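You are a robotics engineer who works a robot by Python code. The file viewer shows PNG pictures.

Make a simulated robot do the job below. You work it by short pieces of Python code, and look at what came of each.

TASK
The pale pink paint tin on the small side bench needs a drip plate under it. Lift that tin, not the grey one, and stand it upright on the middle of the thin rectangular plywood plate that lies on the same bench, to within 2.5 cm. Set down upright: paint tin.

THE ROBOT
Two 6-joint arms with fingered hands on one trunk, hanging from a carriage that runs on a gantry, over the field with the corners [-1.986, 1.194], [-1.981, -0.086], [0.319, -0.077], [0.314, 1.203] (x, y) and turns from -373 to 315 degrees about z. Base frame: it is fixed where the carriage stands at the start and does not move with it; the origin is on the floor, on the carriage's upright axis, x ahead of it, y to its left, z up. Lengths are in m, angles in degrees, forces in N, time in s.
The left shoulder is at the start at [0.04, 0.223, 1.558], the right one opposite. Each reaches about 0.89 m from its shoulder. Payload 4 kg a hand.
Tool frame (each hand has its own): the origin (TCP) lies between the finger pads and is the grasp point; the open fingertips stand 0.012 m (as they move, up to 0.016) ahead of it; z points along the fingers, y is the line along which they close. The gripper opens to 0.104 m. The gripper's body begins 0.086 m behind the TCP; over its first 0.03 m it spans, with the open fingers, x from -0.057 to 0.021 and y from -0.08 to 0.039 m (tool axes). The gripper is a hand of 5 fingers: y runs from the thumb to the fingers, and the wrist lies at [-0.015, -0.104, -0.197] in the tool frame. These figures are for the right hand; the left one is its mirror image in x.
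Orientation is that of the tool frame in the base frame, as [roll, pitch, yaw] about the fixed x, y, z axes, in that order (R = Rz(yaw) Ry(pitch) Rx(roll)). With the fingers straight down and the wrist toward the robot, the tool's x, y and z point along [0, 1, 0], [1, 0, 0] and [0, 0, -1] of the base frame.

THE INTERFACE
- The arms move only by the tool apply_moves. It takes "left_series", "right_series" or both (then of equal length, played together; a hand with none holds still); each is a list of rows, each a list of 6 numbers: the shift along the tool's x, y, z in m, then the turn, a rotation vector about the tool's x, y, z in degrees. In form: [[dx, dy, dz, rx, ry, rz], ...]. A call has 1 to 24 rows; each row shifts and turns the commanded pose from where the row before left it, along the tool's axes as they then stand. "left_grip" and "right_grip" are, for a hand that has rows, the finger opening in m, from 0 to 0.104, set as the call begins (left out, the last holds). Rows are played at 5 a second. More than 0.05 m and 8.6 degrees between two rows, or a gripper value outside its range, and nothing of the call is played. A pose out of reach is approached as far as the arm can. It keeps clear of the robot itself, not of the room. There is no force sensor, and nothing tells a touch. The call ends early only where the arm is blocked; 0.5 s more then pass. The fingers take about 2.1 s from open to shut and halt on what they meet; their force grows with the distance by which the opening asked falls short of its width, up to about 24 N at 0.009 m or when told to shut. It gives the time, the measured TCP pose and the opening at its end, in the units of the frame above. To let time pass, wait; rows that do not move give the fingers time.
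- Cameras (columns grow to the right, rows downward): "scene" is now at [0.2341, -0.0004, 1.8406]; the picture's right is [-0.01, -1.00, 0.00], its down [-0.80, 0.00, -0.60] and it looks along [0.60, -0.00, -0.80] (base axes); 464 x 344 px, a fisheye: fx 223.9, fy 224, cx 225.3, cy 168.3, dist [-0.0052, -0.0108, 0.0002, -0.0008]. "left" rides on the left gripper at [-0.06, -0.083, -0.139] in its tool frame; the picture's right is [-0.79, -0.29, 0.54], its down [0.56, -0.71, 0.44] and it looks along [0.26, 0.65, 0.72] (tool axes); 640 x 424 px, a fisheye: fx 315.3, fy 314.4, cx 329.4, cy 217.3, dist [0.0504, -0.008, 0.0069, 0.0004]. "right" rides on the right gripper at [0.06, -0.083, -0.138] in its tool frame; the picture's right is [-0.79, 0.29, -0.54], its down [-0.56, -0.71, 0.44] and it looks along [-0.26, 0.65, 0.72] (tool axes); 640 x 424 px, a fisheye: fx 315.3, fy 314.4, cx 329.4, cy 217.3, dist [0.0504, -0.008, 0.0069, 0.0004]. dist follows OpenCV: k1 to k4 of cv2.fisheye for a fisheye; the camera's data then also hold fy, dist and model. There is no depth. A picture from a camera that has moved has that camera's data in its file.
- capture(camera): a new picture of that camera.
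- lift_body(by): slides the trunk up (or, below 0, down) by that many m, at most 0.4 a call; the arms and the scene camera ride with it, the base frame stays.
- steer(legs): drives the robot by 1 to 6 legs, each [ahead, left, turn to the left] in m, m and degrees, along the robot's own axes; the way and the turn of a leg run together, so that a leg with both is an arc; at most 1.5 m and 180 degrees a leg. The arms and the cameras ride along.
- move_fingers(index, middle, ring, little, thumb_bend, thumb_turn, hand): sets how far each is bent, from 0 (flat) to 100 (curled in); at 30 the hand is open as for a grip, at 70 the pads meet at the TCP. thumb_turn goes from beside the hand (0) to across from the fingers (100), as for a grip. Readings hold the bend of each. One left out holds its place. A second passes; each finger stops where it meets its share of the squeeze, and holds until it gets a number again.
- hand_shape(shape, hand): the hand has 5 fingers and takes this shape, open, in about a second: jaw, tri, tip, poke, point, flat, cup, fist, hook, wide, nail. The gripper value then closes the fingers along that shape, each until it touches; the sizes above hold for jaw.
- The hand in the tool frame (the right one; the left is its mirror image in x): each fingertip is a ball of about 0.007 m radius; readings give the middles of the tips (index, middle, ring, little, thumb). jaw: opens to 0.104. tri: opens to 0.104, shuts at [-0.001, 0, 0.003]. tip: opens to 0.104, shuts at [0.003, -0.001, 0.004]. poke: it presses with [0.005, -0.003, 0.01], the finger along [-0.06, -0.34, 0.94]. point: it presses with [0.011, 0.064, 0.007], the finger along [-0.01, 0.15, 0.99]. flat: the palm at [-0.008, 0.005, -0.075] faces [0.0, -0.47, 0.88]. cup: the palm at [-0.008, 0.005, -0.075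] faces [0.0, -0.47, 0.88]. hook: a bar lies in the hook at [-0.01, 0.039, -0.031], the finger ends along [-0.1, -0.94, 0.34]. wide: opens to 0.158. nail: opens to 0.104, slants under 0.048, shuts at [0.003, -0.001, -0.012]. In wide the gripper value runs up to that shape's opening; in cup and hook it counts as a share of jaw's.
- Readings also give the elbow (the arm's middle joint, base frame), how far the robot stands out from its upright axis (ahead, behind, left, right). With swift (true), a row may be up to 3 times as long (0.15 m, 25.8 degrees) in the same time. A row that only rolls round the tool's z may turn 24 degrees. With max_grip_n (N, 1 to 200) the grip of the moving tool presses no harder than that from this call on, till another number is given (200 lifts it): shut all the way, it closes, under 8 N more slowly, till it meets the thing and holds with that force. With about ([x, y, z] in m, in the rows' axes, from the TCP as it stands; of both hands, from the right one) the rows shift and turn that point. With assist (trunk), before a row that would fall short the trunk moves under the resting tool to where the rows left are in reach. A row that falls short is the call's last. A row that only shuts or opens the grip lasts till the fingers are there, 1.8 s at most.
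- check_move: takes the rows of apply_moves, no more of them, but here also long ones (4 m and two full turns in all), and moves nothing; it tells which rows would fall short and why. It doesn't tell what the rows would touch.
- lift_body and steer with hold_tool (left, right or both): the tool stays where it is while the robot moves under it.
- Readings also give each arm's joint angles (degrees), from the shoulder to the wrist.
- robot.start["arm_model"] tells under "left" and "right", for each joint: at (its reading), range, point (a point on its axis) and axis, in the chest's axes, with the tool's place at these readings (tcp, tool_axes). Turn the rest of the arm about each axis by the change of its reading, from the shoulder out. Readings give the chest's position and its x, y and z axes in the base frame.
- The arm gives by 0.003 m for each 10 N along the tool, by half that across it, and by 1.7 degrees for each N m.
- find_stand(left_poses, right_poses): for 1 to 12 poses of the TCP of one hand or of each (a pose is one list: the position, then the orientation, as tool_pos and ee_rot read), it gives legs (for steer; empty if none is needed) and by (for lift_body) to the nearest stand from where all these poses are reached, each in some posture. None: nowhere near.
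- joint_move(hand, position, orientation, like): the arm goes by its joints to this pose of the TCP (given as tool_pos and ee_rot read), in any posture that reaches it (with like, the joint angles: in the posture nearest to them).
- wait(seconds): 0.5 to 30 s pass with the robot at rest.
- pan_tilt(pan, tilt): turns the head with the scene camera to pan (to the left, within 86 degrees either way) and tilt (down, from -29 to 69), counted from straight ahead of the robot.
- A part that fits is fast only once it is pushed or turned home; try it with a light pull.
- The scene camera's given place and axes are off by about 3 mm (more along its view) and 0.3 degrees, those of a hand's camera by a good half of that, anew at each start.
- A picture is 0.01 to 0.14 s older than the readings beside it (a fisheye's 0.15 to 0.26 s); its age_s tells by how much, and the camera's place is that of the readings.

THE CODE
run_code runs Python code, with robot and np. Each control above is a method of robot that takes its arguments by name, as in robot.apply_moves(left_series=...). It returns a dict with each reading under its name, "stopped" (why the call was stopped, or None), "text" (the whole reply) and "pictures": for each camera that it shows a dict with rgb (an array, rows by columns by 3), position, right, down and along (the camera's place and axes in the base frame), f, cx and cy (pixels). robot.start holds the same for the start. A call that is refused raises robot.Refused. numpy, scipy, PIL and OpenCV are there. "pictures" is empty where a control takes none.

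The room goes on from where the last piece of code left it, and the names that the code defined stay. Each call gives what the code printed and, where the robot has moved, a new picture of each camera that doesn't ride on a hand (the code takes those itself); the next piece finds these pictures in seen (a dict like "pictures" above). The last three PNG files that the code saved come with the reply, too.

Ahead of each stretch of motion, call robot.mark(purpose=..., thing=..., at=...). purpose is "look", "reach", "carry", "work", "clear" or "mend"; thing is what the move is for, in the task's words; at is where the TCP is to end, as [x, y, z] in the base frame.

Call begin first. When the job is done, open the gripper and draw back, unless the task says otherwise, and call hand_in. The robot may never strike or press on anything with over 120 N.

Request:
begin()

```text
The code runs in /workdir/runs/start0.
clock: 0.0
left_tool_pos: [0.6208, -0.0321, 0.9812]
left_ee_rot: [179.8, 0.1, 90.0]
left_gripper_width: 0.1037
left_shape: jaw
left_bend: [30.0, 30.0, 30.0, 30.0, 30.0, 98.0]
left_fingertips: [[-0.0114, 0.0578, 0.0027], [0.0101, 0.0583, 0.0036], [0.032, 0.0582, -0.0003], [0.0548, 0.0544, -0.0184], [-0.0006, -0.0593, 0.0012]]
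left_joint angles: [36.9, -17.4, 0.0, 34.2, 150.9, 37.7, -156.3]
left_elbow: [0.2616, 0.1184, 1.3149]
right_tool_pos: [0.2761, -0.4139, 1.0788]
right_ee_rot: [180.0, 0.0, 90.0]
right_gripper_width: 0.1038
right_shape: jaw
right_bend: [30.0, 30.0, 30.0, 30.0, 30.0, 98.0]
right_fingertips: [[0.0113, 0.0578, 0.0032], [-0.0093, 0.0597, 0.0041], [-0.0309, 0.0592, -0.0004], [-0.0546, 0.0549, -0.0179], [0.0, -0.0593, 0.0025]]
right_joint angles: [-55.6, 59.3, 0.0, 122.1, -4.3, -30.8, 63.0]
right_elbow: [-0.0887, -0.5181, 1.4366]
trunk travel left (down, up): [-0.731, 0.069]
robot x, y, heading: [-0.0006, 0.0021, 0.1]
stands out: [0.697, 0.164, 0.293, 0.599]
chest position: [0.0003, -0.0, 1.5574]
chest axes: [[1.0, 0.0, 0.0], [0.0, 1.0, 0.0], [0.0, 0.0, 1.0]]
head pan, tilt: [-0.3, 53.1]
at 0 s; pictures: scene
```

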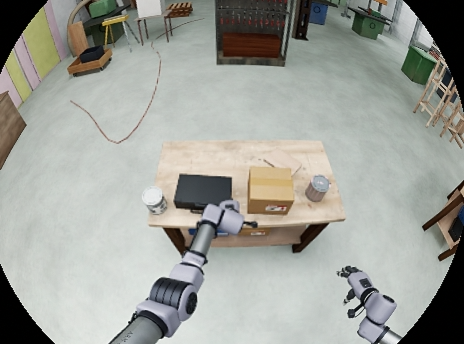

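```python
from PIL import Image
import cv2, json
def save(pic, name, s=2):
    im = Image.fromarray(pic['rgb']); im = im.resize((im.width*s, im.height*s), Image.LANCZOS); im.save(name)
p0 = robot.start['pictures']['scene']
print({k:v for k,v in p0.items() if k!='rgb'})
print(robot.start.keys())
print(robot.start['arm_model'])
save(p0,'s0.png',3)
robot.mark(purpose="look", thing="small side bench", at=[0.6208,-0.0321,0.9812])
r = robot.pan_tilt(pan=80, tilt=35)
print(r['text'])
p1 = robot.capture(camera='scene')['pictures']['scene']
save(p1,'s1.png',3)
```

```text
{'position': array([ 2.3410e-01, -4.0000e-04,  1.8406e+00]), 'right': array([-0.0054, -1.    ,  0.    ]), 'down': array([-0.7995,  0.0043, -0.6006]), 'along': array([ 0.6006, -0.0032, -0.7995]), 'f': 223.9, 'cx': 225.3, 'cy': 168.3, 'fy': 224.0, 'dist': array([-0.0052, -0.0108,  0.0002, -0.0008]), 'model': 'fisheye', 'age_s': 0.198}
dict_keys(['stopped', 'text', 'clock', 'left_tool_pos', 'left_ee_rot', 'left_gripper_width', 'left_shape', 'left_bend', 'left_fingertips', 'left_joint angles', 'left_elbow', 'right_tool_pos', 'right_ee_rot', 'right_gripper_width', 'right_shape', 'right_bend', 'right_fingertips', 'right_joint angles', 'right_elbow', 'trunk travel left (down, up)', 'robot x, y, heading', 'stands out', 'chest position', 'chest axes', 'head pan, tilt', 'pictures', 'arm_model'])
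{'left': {'at': [36.89, -17.35, 0.0, 34.2, 150.9, 37.69, -156.28], 'range': [[-66.0, 170.0], [-23.0, 147.0], [0.0, 0.0], [2.0, 144.0], [-164.0, 164.0], [-115.0, 115.0], [-172.0, 172.0]], 'point': [[0.04, 0.1524, 0.0], [0.04, 0.223, 0.0], [0.0991, 0.1922, -0.0788], [0.2614, 0.1203, -0.2445], [0.3424, 0.0909, -0.3016], [0.5162, -0.0182, -0.3785], [0.5493, -0.0183, -0.4224]], 'axis': [[0.0, -1.0, 0.0], [0.7998, 0.0, 0.6002], [0.0, 0.0, 0.0], [-0.179, -0.9545, 0.2386], [-0.9234, 0.2467, 0.2941], [0.3216, 0.9155, 0.2416], [-0.6025, 0.001, 0.7981]], 'slides': [False, False, False, False, False, False, False], 'tcp': [0.6208, -0.0334, -0.5756], 'tool_axes': [[0.0005, 1.0, -0.0008], [1.0, -0.0005, 0.0009], [0.0009, -0.0008, -1.0]]}, 'right': {'at': [-55.62, 59.28, 0.0, 122.1, -4.34, -30.78, 62.97], 'range': [[-66.0, 170.0], [-23.0, 147.0], [0.0, 0.0], [2.0, 144.0], [-164.0, 164.0], [-115.0, 115.0], [-172.0, 172.0]], 'point': [[0.04, -0.1523, 0.0], [0.04, -0.223, 0.0], [-0.0035, -0.3117, -0.0298], [-0.088, -0.5188, -0.1242], [-0.0203, -0.4957, -0.1988], [0.1718, -0.4282, -0.28], [0.2049, -0.4281, -0.3239]], 'axis': [[0.0, -1.0, 0.0], [-0.5647, 0.0, 0.8253], [0.0, 0.0, 0.0], [0.7095, -0.5108, 0.4855], [0.7024, 0.4569, -0.5458], [0.7118, -0.4542, 0.5357], [0.6018, 0.0012, -0.7986]], 'slides': [False, False, False, False, False, False, False], 'tcp': [0.2762, -0.4129, -0.4772], 'tool_axes': [[-0.0009, 1.0, 0.0008], [1.0, 0.0009, 0.0], [0.0, 0.0008, -1.0]]}}
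clock: 1.9
left_tool_pos: [0.6208, -0.0322, 0.9812]
left_ee_rot: [179.8, 0.1, 90.0]
left_gripper_width: 0.1037
left_shape: jaw
left_bend: [30.0, 30.0, 30.0, 30.0, 30.0, 98.0]
left_fingertips: [[-0.0114, 0.0578, 0.0027], [0.0101, 0.0583, 0.0036], [0.032, 0.0582, -0.0003], [0.0548, 0.0544, -0.0184], [-0.0006, -0.0593, 0.0012]]
left_joint angles: [36.9, -17.4, 0.0, 34.2, 150.9, 37.7, -156.3]
left_elbow: [0.2616, 0.1184, 1.3149]
right_tool_pos: [0.2761, -0.4139, 1.0788]
right_ee_rot: [180.0, 0.0, 89.9]
right_gripper_width: 0.1038
right_shape: jaw
right_bend: [30.0, 30.0, 30.0, 30.0, 30.0, 98.0]
right_fingertips: [[0.0113, 0.0578, 0.0032], [-0.0093, 0.0597, 0.0041], [-0.0309, 0.0592, -0.0004], [-0.0546, 0.0549, -0.0179], [0.0, -0.0593, 0.0025]]
right_joint angles: [-55.6, 59.3, 0.0, 122.1, -4.3, -30.8, 63.0]
right_elbow: [-0.0887, -0.5181, 1.4366]
trunk travel left (down, up): [-0.731, 0.069]
robot x, y, heading: [-0.0006, 0.0021, 0.1]
stands out: [0.697, 0.164, 0.293, 0.599]
chest position: [0.0003, -0.0, 1.5574]
chest axes: [[1.0, 0.0, 0.0], [0.0, 1.0, 0.0], [0.0, 0.0, 1.0]]
head pan, tilt: [80.0, 35.1]
at 2 s; pictures: scene, s0.png, s1.png
```

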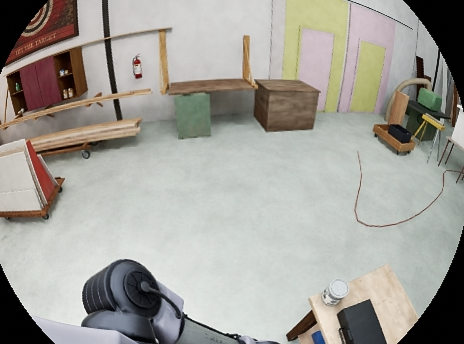

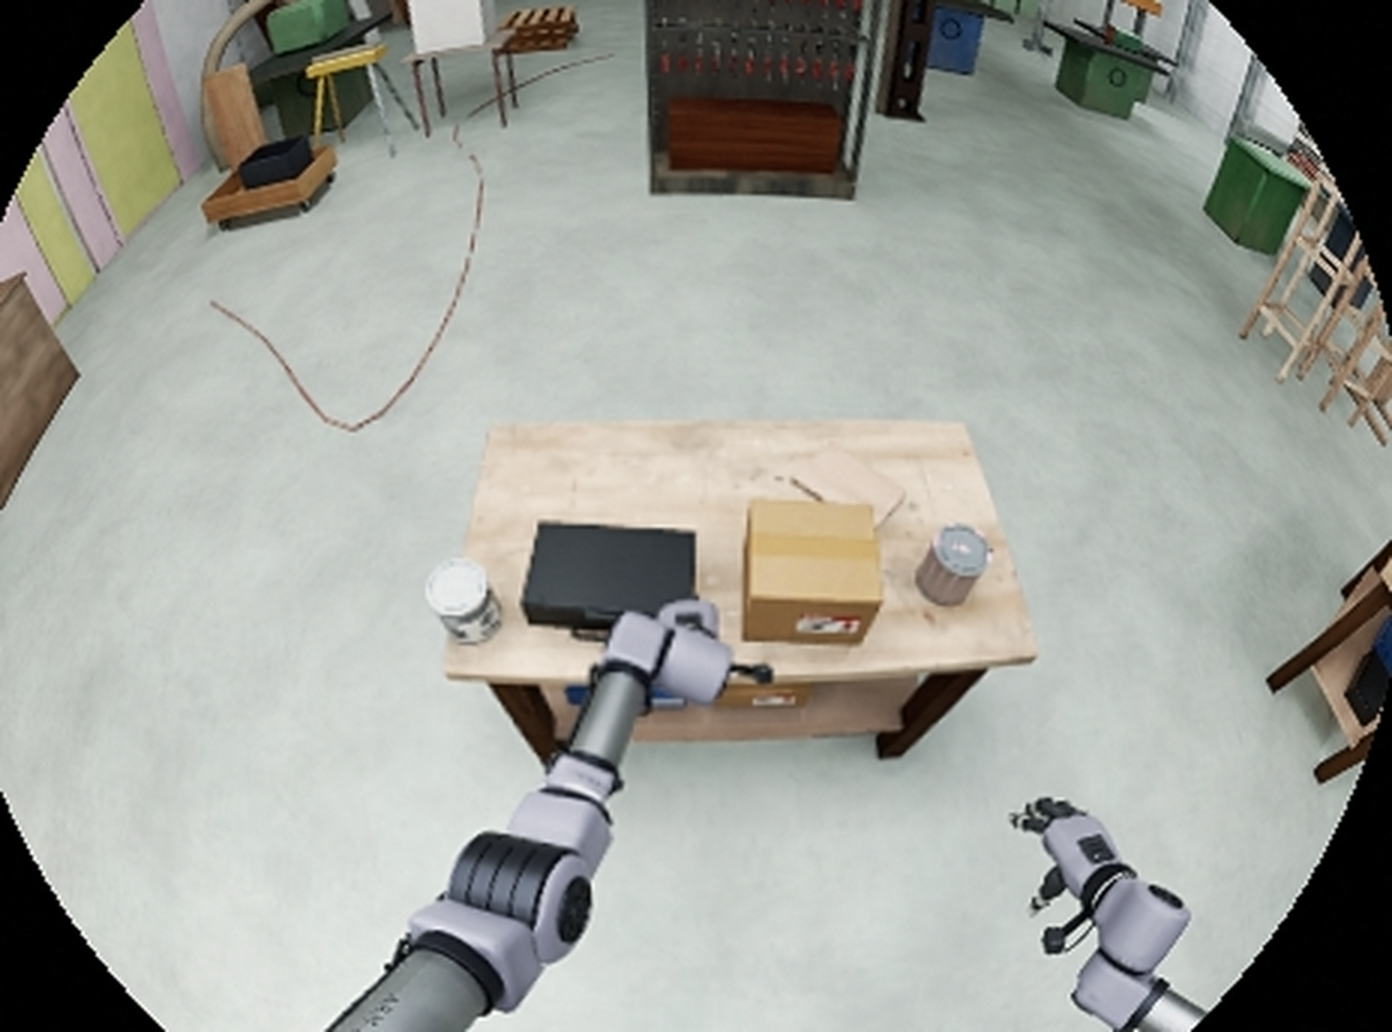

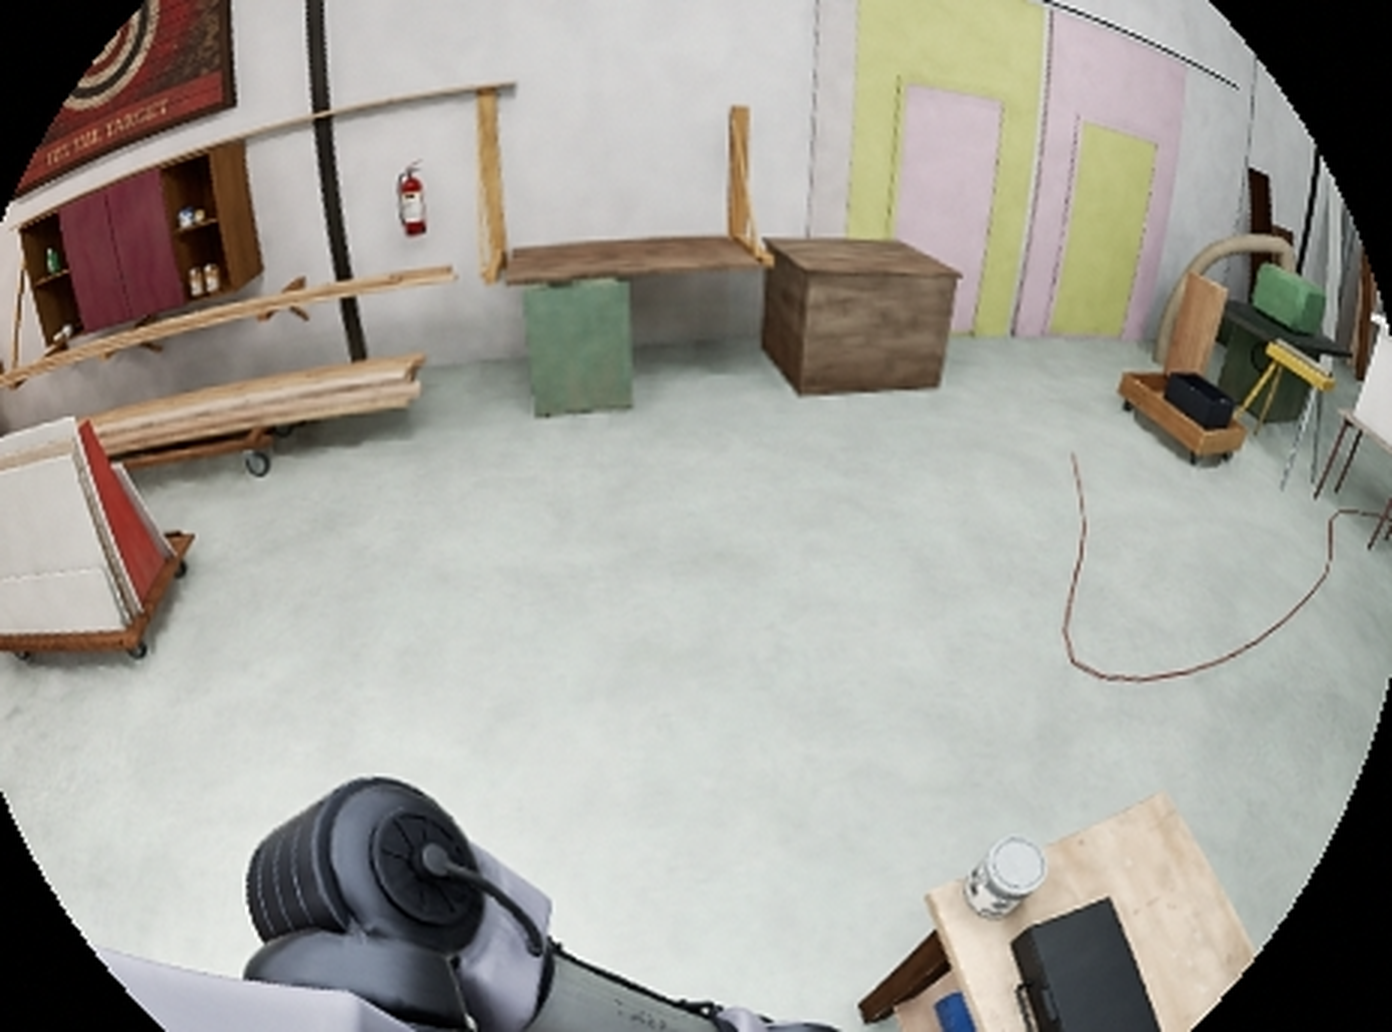

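```python
robot.mark(purpose="look", thing="small side bench", at=[0.6208,-0.0321,0.9812])
r = robot.pan_tilt(pan=-65, tilt=40)
p2 = robot.capture(camera='scene')['pictures']['scene']
save(p2,'s2.png',3)
print({k:v for k,v in p2.items() if k!='rgb'})
```

```text
{'position': array([ 0.1959, -0.077 ,  1.8587]), 'right': array([-0.9065, -0.4223,  0.    ]), 'down': array([-0.2718,  0.5835, -0.7653]), 'along': array([ 0.3232, -0.6937, -0.6437]), 'f': 223.9, 'cx': 225.3, 'cy': 168.3, 'fy': 224.0, 'dist': array([-0.0052, -0.0108,  0.0002, -0.0008]), 'model': 'fisheye', 'age_s': 0.207}
at 5 s; pictures: scene, s2.png
```

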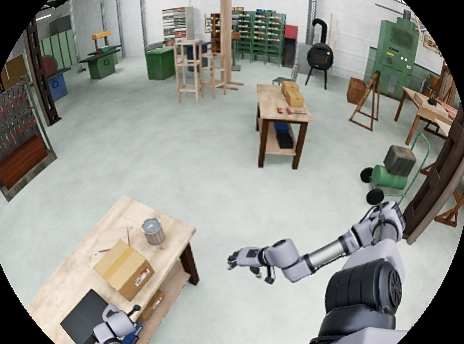

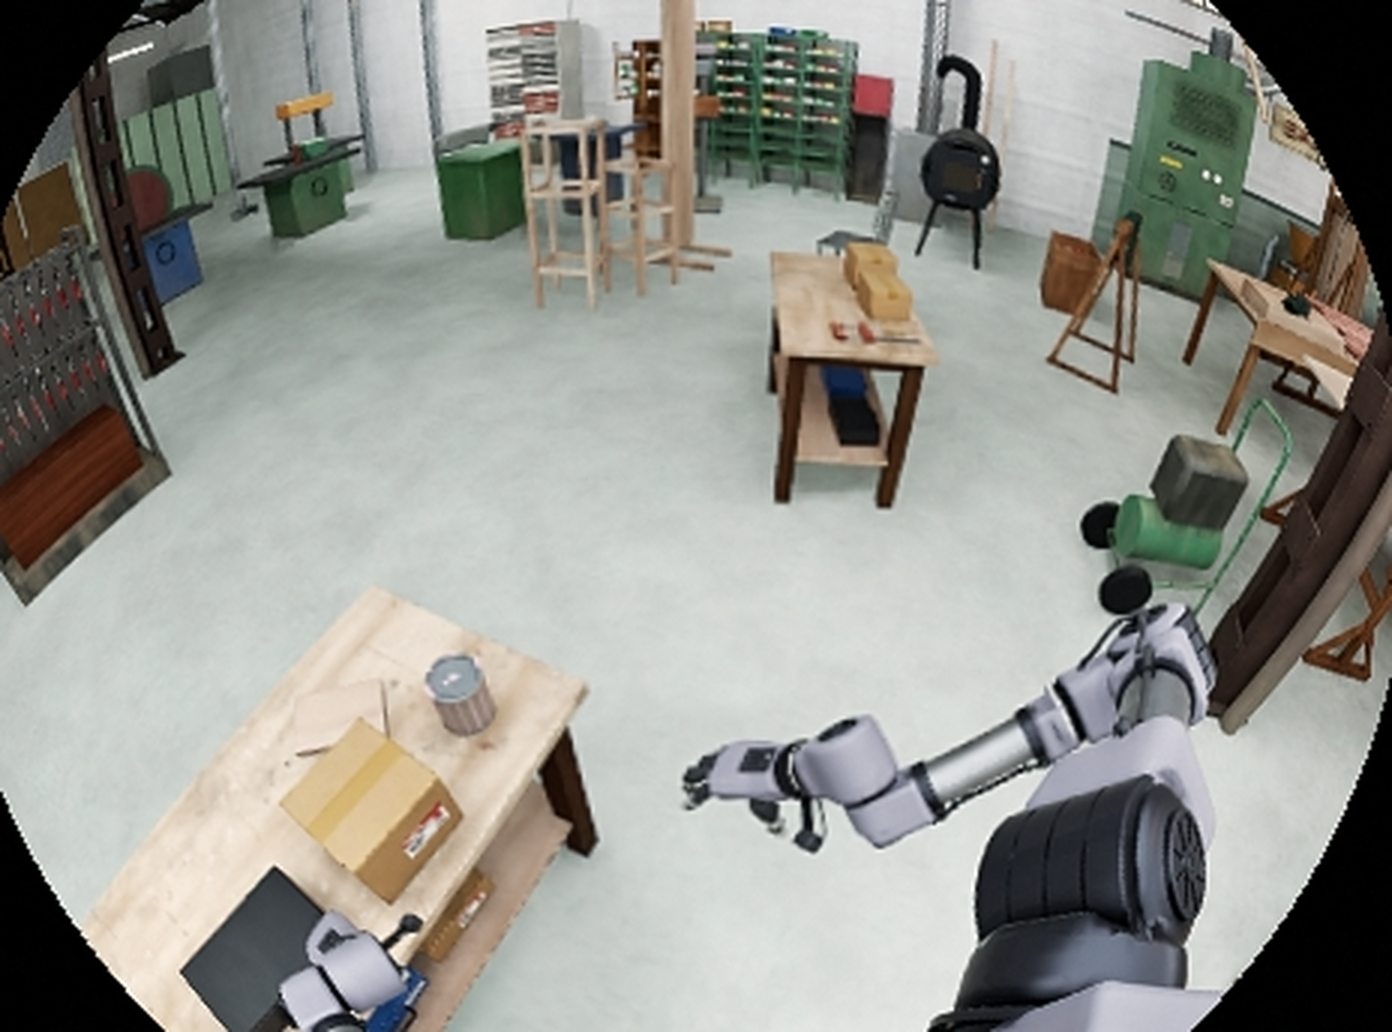

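```python
robot.mark(purpose="look", thing="pale pink paint tin and plywood plate", at=[0.6208,-0.0321,0.9812])
r = robot.pan_tilt(pan=-25, tilt=50)
ps = [robot.capture(camera='scene')['pictures']['scene'] for i in range(6)]
p3 = dict(ps[0]); p3['rgb'] = np.mean([p['rgb'].astype(float) for p in ps],0).round().astype(np.uint8)
print({k:v for k,v in p3.items() if k!='rgb'})
def crop(pic, box, s, name):
    im = Image.fromarray(pic['rgb']).crop(box); im = im.resize((im.width*s, im.height*s), Image.BICUBIC); im.save(name)
crop(p0,(135,130,355,240),6,'a.png')
save(p3,'s3.png',3)
```

```text
{'position': array([ 0.2298, -0.0324,  1.8445]), 'right': array([-0.4214, -0.9069,  0.    ]), 'down': array([-0.6956,  0.3233, -0.6416]), 'along': array([ 0.5819, -0.2704, -0.767 ]), 'f': 223.9, 'cx': 225.3, 'cy': 168.3, 'fy': 224.0, 'dist': array([-0.0052, -0.0108,  0.0002, -0.0008]), 'model': 'fisheye', 'age_s': 0.207}
at 6 s; pictures: scene, a.png, s3.png
```

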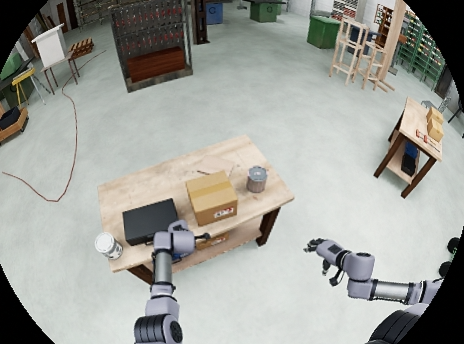

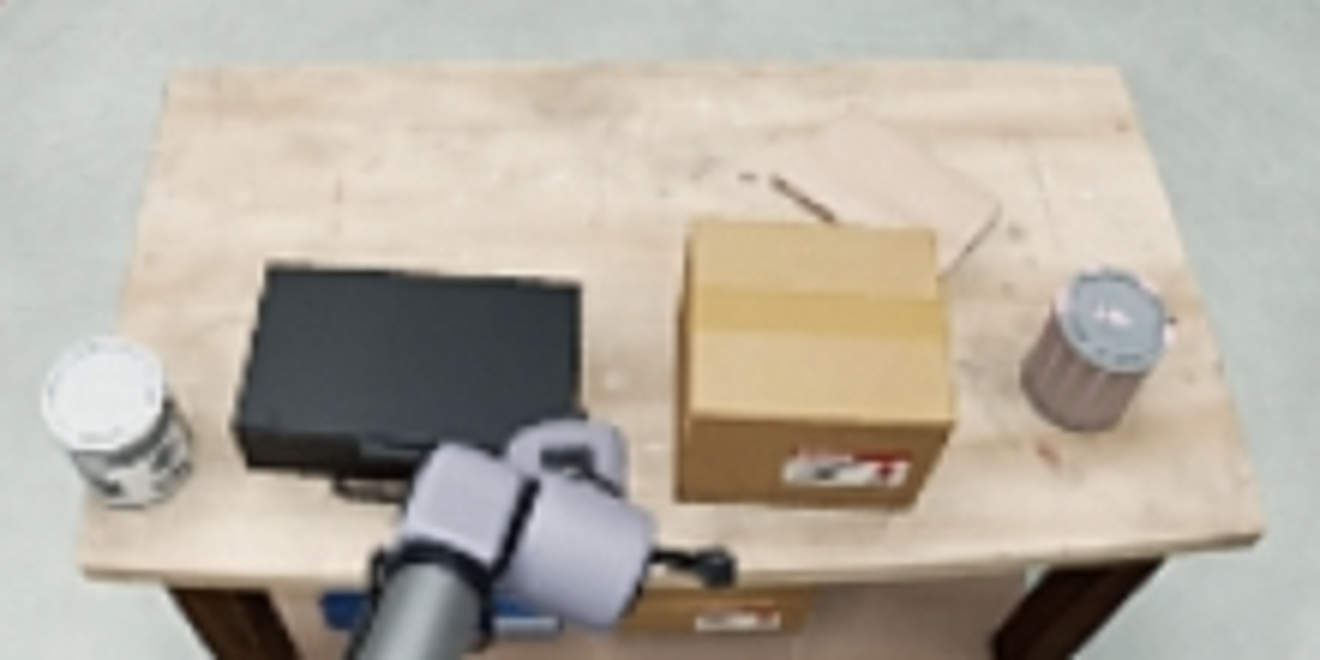

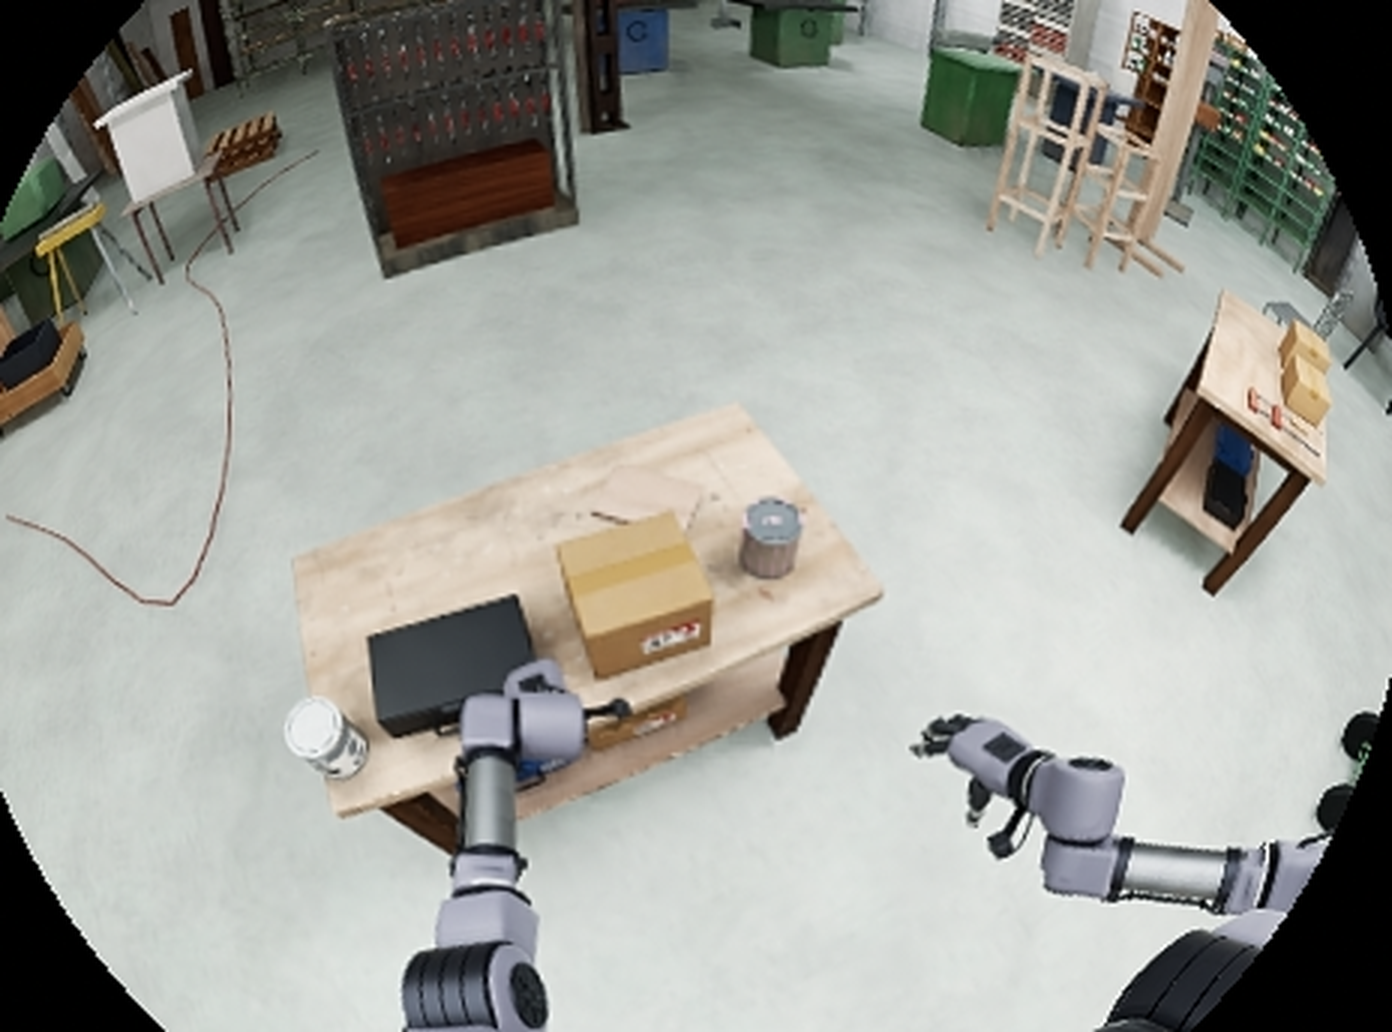

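```python
def cap(cam, n=4):
    ps = [robot.capture(camera=cam)['pictures'][cam] for i in range(n)]
    p = dict(ps[-1]); p['rgb'] = np.mean([q['rgb'].astype(float) for q in ps],0).round().astype(np.uint8)
    return p
L0 = cap('left'); R0 = cap('right')
for p in (L0,R0): print({k:v for k,v in p.items() if k!='rgb'})
save(L0,'L0.png',2); save(R0,'R0.png',2)
crop(p3,(170,125,305,235),9,'a.png')
```

```text
{'position': array([ 0.5356, -0.0941,  1.1222]), 'right': array([-0.2885, -0.7891, -0.5423]), 'down': array([-0.7065,  0.5578, -0.4357]), 'along': array([ 0.6462,  0.2574, -0.7184]), 'f': 315.3, 'cx': 329.4, 'cy': 217.3, 'fy': 314.4, 'dist': array([ 0.0504, -0.008 ,  0.0069,  0.0004]), 'model': 'fisheye', 'age_s': 0.185}
{'position': array([ 0.1924, -0.352 ,  1.22  ]), 'right': array([ 0.2903, -0.7891,  0.5413]), 'down': array([-0.7051, -0.5588, -0.4366]), 'along': array([ 0.647 , -0.255 , -0.7186]), 'f': 315.3, 'cx': 329.4, 'cy': 217.3, 'fy': 314.4, 'dist': array([ 0.0504, -0.008 ,  0.0069,  0.0004]), 'model': 'fisheye', 'age_s': 0.244}
at 6 s; pictures: L0.png, R0.png, a.png
```

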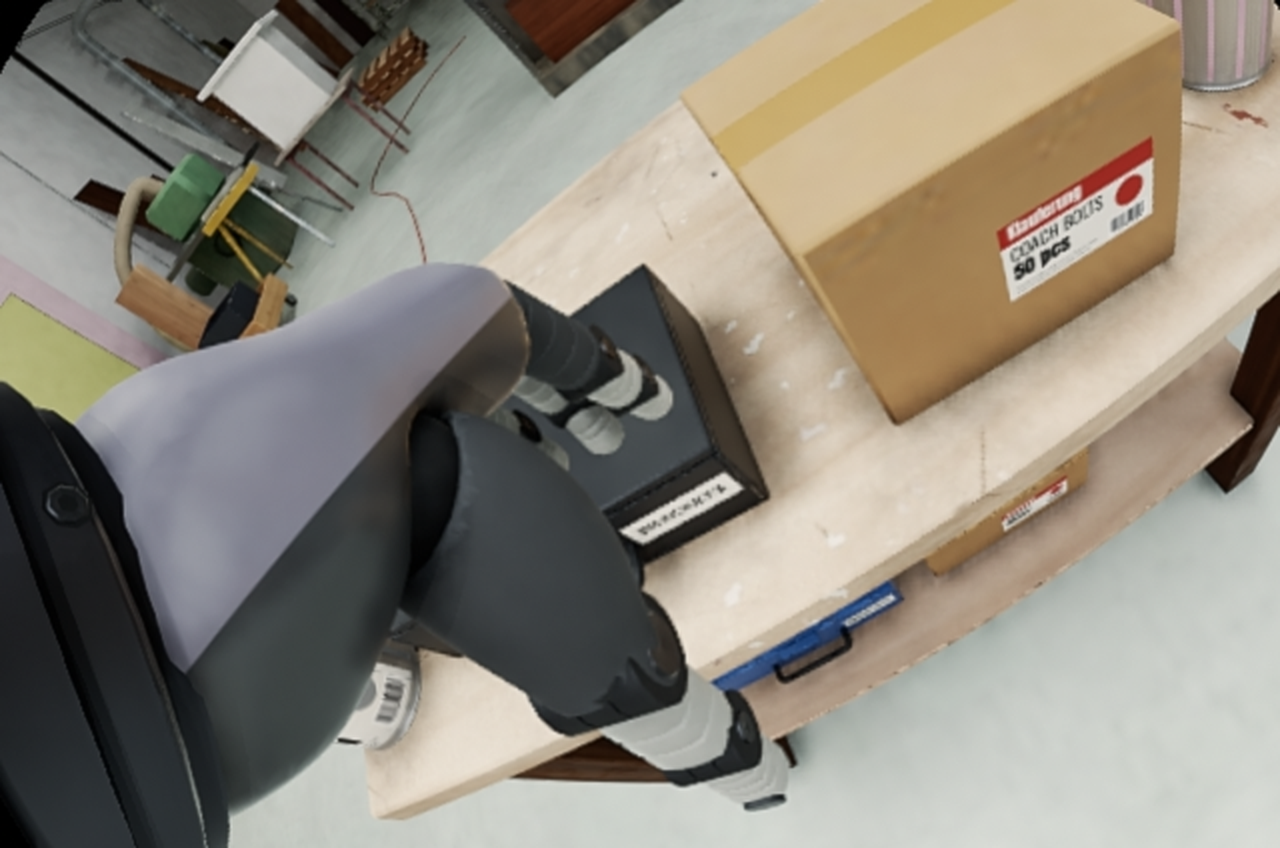

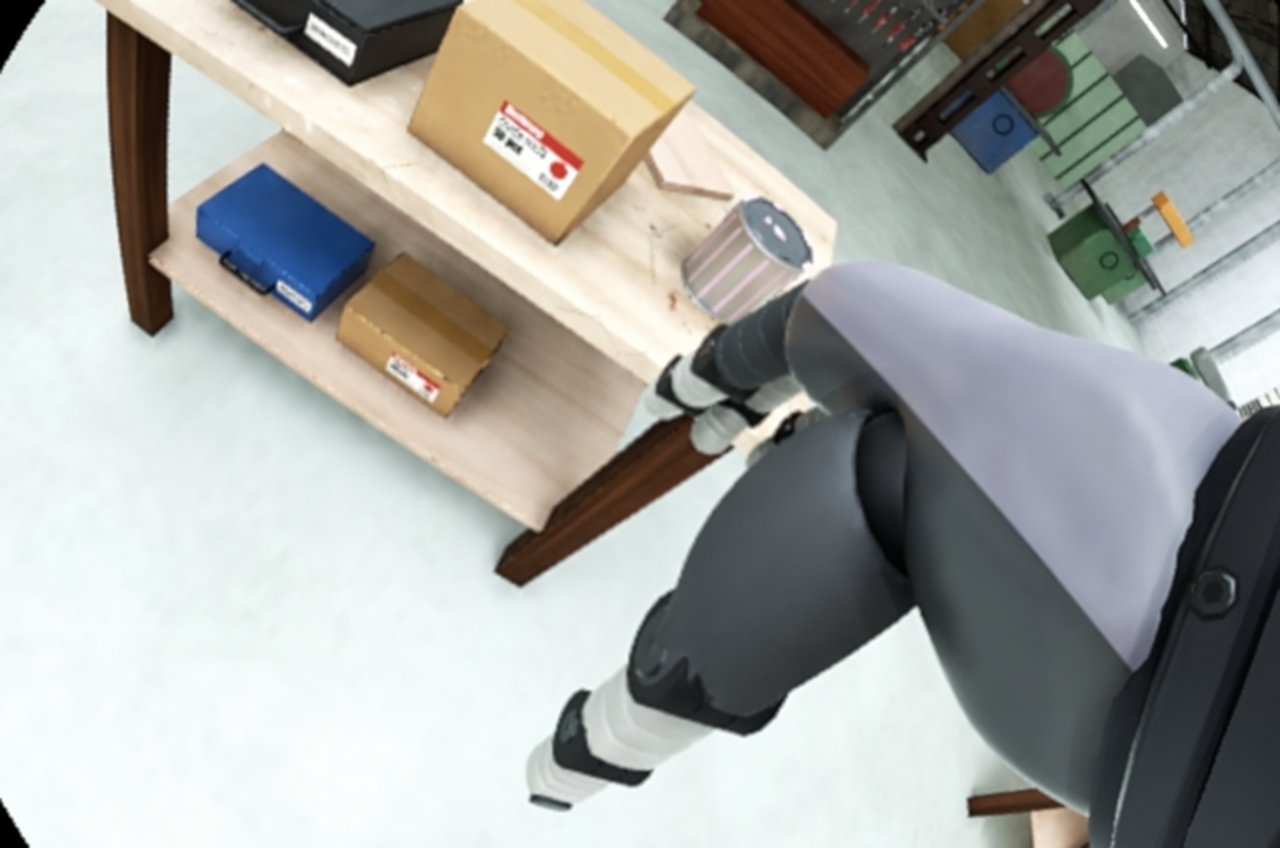

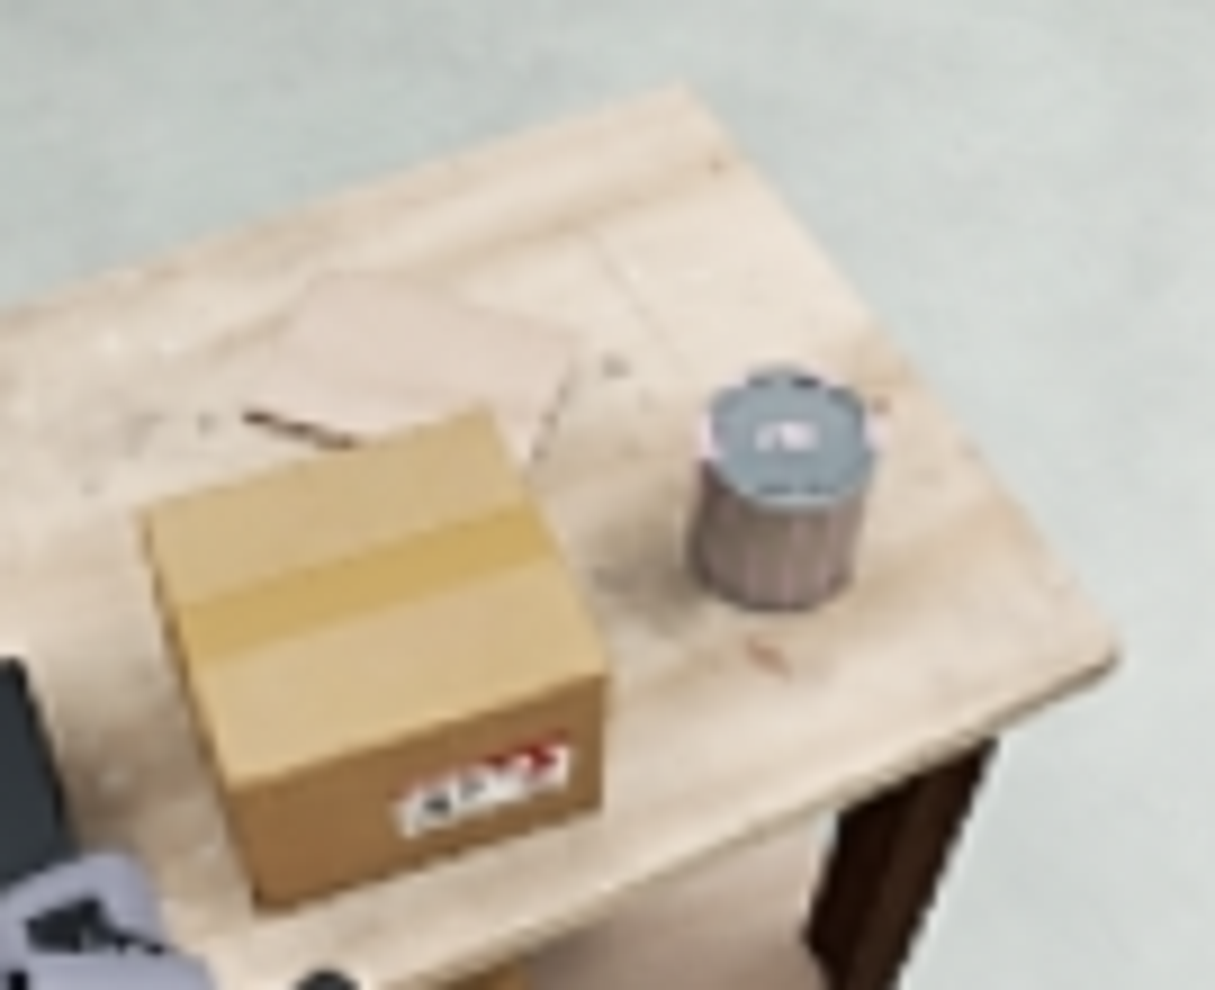

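```python
def ray(p,u,v):
    x=(u-p['cx'])/p['f']; y=(v-p['cy'])/p['fy']
    td=np.hypot(x,y); k=p['dist']; t=td
    for i in range(20):
        f=t*(1+k[0]*t**2+k[1]*t**4+k[2]*t**6+k[3]*t**8)-td
        d=1+3*k[0]*t**2+5*k[1]*t**4+7*k[2]*t**6+9*k[3]*t**8
        t-=f/d
    s=np.sin(t)/td if td>1e-9 else 1
    d=x*s*np.array(p['right'])+y*s*np.array(p['down'])+np.cos(t)*np.array(p['along'])
    return np.array(p['position']), d/np.linalg.norm(d)
def proj(p,P):
    P=np.atleast_2d(P)-np.array(p['position'])
    x=P@np.array(p['right']); y=P@np.array(p['down']); z=P@np.array(p['along'])
    r=np.hypot(x,y); t=np.arctan2(r,z); k=p['dist']
    td=t*(1+k[0]*t**2+k[1]*t**4+k[2]*t**6+k[3]*t**8)
    return np.stack([p['cx']+p['f']*td*x/np.maximum(r,1e-9), p['cy']+p['fy']*td*y/np.maximum(r,1e-9)],1)
def onz(p,u,v,z):
    o,d=ray(p,u,v); return o+d*(z-o[2])/d[2]
def tri(obs):
    A=np.zeros((3,3)); b=np.zeros(3); rs=[]
    for p,u,v in obs:
        o,d=ray(p,u,v); M=np.eye(3)-np.outer(d,d); A+=M; b+=M@o; rs.append((o,M))
    X=np.linalg.solve(A,b)
    return X, [round(float(np.linalg.norm(M@(X-o))),4) for o,M in rs]
def c(px,py,s,x0=0,y0=0): return (x0+px/s-0.5, y0+py/s-0.5)
np.set_printoptions(precision=4,suppress=True)
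S=lambda x,y:(p3,)+c(x,y,9,170,125)
Lf=lambda x,y:(L0,)+c(x,y,2)
Rf=lambda x,y:(R0,)+c(x,y,2)
print('box bottom FL',tri([S(258,912),Lf(897,424),Rf(408,130)]))
print('box bottom FR',tri([S(602,808),Lf(1174,255),Rf(557,245)]))
print('box top FR',tri([S(607,672),Lf(1180,24),Rf(632,138)]))
print('box top BR',tri([S(490,405),Rf(695,90)]))
print('box top FL',tri([S(230,785),Lf(803,256)]))
print('box top BL',tri([S(140,510),Lf(681,96)]))
print('red stain',tri([S(768,655),Lf(1245,116),Rf(672,299)]))
print('lid ctr',tri([S(790,440),Rf(778,232)]))
print('bench far right',tri([S(682,85),Rf(836,220)]))
print('plate R',tri([S(583,345),Rf(733,194)]))
crop(R0,(300,40,430,180),8,'a.png')
```

```text
box bottom FL (array([ 0.7323, -0.1131,  0.7914]), [0.0038, 0.0035, 0.0047])
box bottom FR (array([ 0.713 , -0.32  ,  0.7938]), [0.0027, 0.0007, 0.0022])
box top FR (array([ 0.7129, -0.3188,  0.9478]), [0.002, 0.0021, 0.0026])
box top BR (array([ 0.9041, -0.3343,  0.9466]), [0.0047, 0.0047])
box top FL (array([ 0.7407, -0.1171,  0.9355]), [0.0016, 0.0016])
box top BL (array([ 0.92  , -0.13  ,  0.9463]), [0.0009, 0.0009])
red stain (array([ 0.7644, -0.4603,  0.7906]), [0.0049, 0.0013, 0.0051])
lid ctr (array([ 0.8392, -0.5052,  0.901 ]), [0.0019, 0.0019])
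bench far right (array([ 1.2563, -0.6626,  0.7916]), [0.0038, 0.0038])
plate R (array([ 1.0321, -0.4639,  0.807 ]), [0.0028, 0.0028])
at 6 s; pictures: a.png
```

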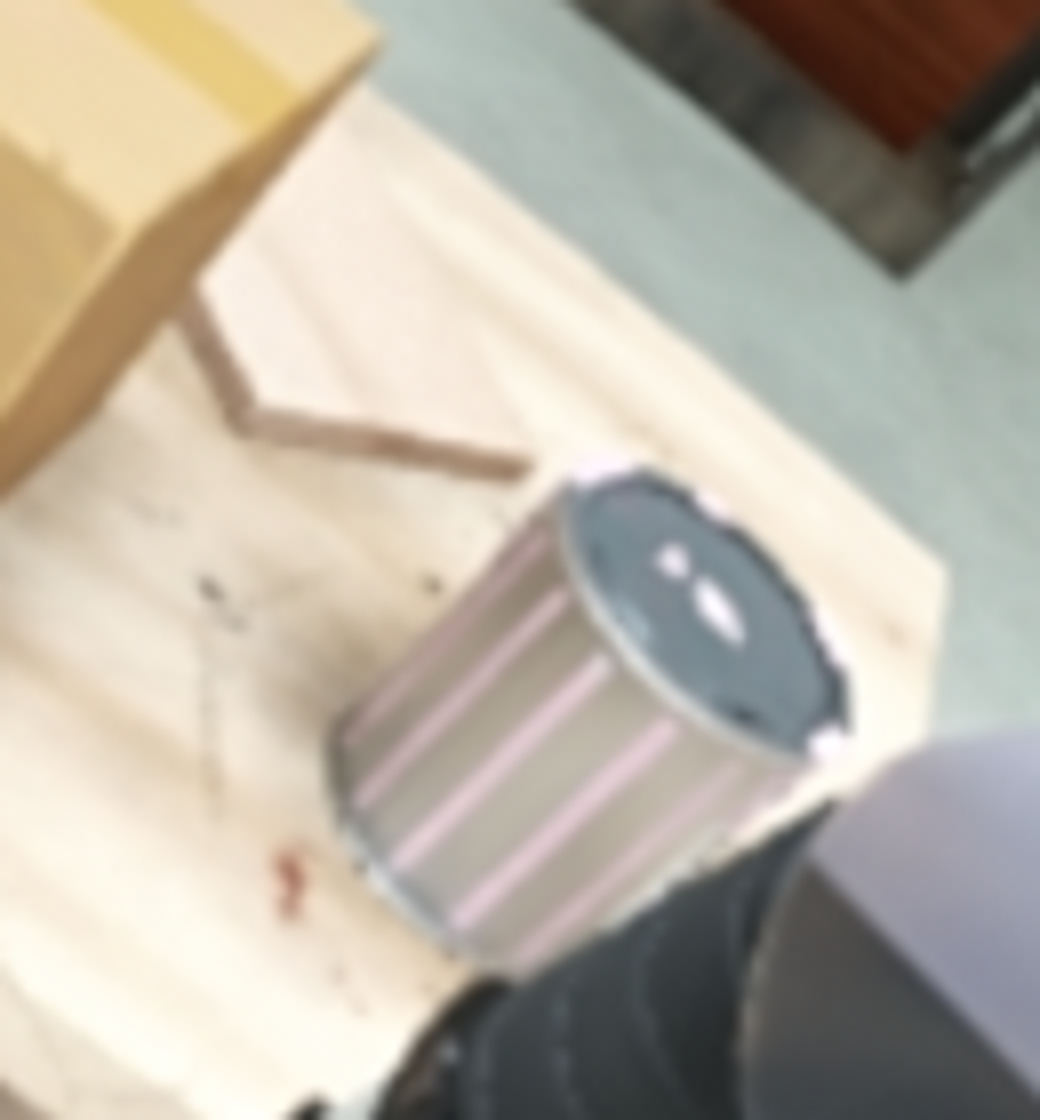

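```python
from PIL import ImageDraw
from scipy.optimize import least_squares
def circ(cx,cy,z,r,n=72):
    a=np.linspace(0,2*np.pi,n); return np.stack([cx+r*np.cos(a),cy+r*np.sin(a),np.full(n,z)],1)
def overlay(p,box,s,curves,name=None,col=(255,0,0)):
    im=Image.fromarray(p['rgb']).crop(box); im=im.resize((im.width*s,im.height*s),Image.BICUBIC); d=ImageDraw.Draw(im)
    for cu in curves:
        uv=proj(p,cu); pts=[((u+0.5-box[0])*s,(v+0.5-box[1])*s) for u,v in uv]
        if len(pts)==1: d.ellipse([pts[0][0]-3,pts[0][1]-3,pts[0][0]+3,pts[0][1]+3],outline=col)
        else: d.line(pts,fill=col,width=1)
    if name: im.save(name)
    return im
Rz=lambda x,y:(R0,)+c(x,y,8,300,40)
top=[Rz(562,500),Rz(570,565),Rz(610,655),Rz(700,730),Rz(800,765),Rz(850,715),Rz(815,620),Rz(740,530),Rz(650,470),
     S(700,440),S(740,500),S(790,512),S(850,495),S(878,440),S(850,385),S(790,365),S(730,383)]
bot=[Rz(326,750),Rz(335,825),Rz(380,890),Rz(450,955),S(690,560),S(725,598),S(775,613),S(830,600),S(855,570)]
def res(x):
    out=[]
    for pts,z in ((top,x[3]),(bot,0.792)):
        for p,u,v in pts:
            uv=proj(p,circ(x[0],x[1],z,x[2],720)); out.append(np.min(np.hypot(uv[:,0]-u,uv[:,1]-v)))
    return out
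f=least_squares(res,[0.84,-0.505,0.05,0.90],diff_step=1e-3); print(f.x,np.round(f.fun,1))
x=f.x
cs=[circ(x[0],x[1],x[3],x[2]),circ(x[0],x[1],0.792,x[2])]
overlay(R0,(320,80,430,180),9,cs,'a.png'); overlay(p3,(235,155,280,205),18,cs,'b.png')
for nm,q in dict(L=S(243,410),T=S(335,268),R=S(583,345),R2=Rz(535,460),N=Rz(250,405),Nb=Rz(240,432),e=Rz(197,283)).items(): print(nm,onz(*q,0.804),onz(*q,0.792))
crop(p0,(130,175,175,225),18,'c.png')
```

```text
[ 0.8349 -0.5033  0.056   0.9008] [0.8 0.3 1.5 0.6 0.7 0.8 0.4 0.1 0.4 0.4 0.8 1.2 1.2 0.  1.4 1.4 0.6 0.6
 1.4 1.  1.1 0.7 1.4 1.4 0.7 0.1]
L [ 1.0801 -0.2353  0.804 ] [ 1.0899 -0.2376  0.792 ]
T [ 1.1758 -0.3405  0.804 ] [ 1.1867 -0.3441  0.792 ]
R [ 1.0358 -0.4682  0.804 ] [ 1.0451 -0.4732  0.792 ]
R2 [ 1.0343 -0.4635  0.804 ] [ 1.0586 -0.4668  0.792 ]
N [ 0.9348 -0.3688  0.804 ] [ 0.9563 -0.3693  0.792 ]
Nb [ 0.9167 -0.3713  0.804 ] [ 0.9376 -0.3719  0.792 ]
e [ 0.9803 -0.3295  0.804 ] [ 1.003  -0.3289  0.792 ]
at 6 s; pictures: a.png, b.png, c.png
```

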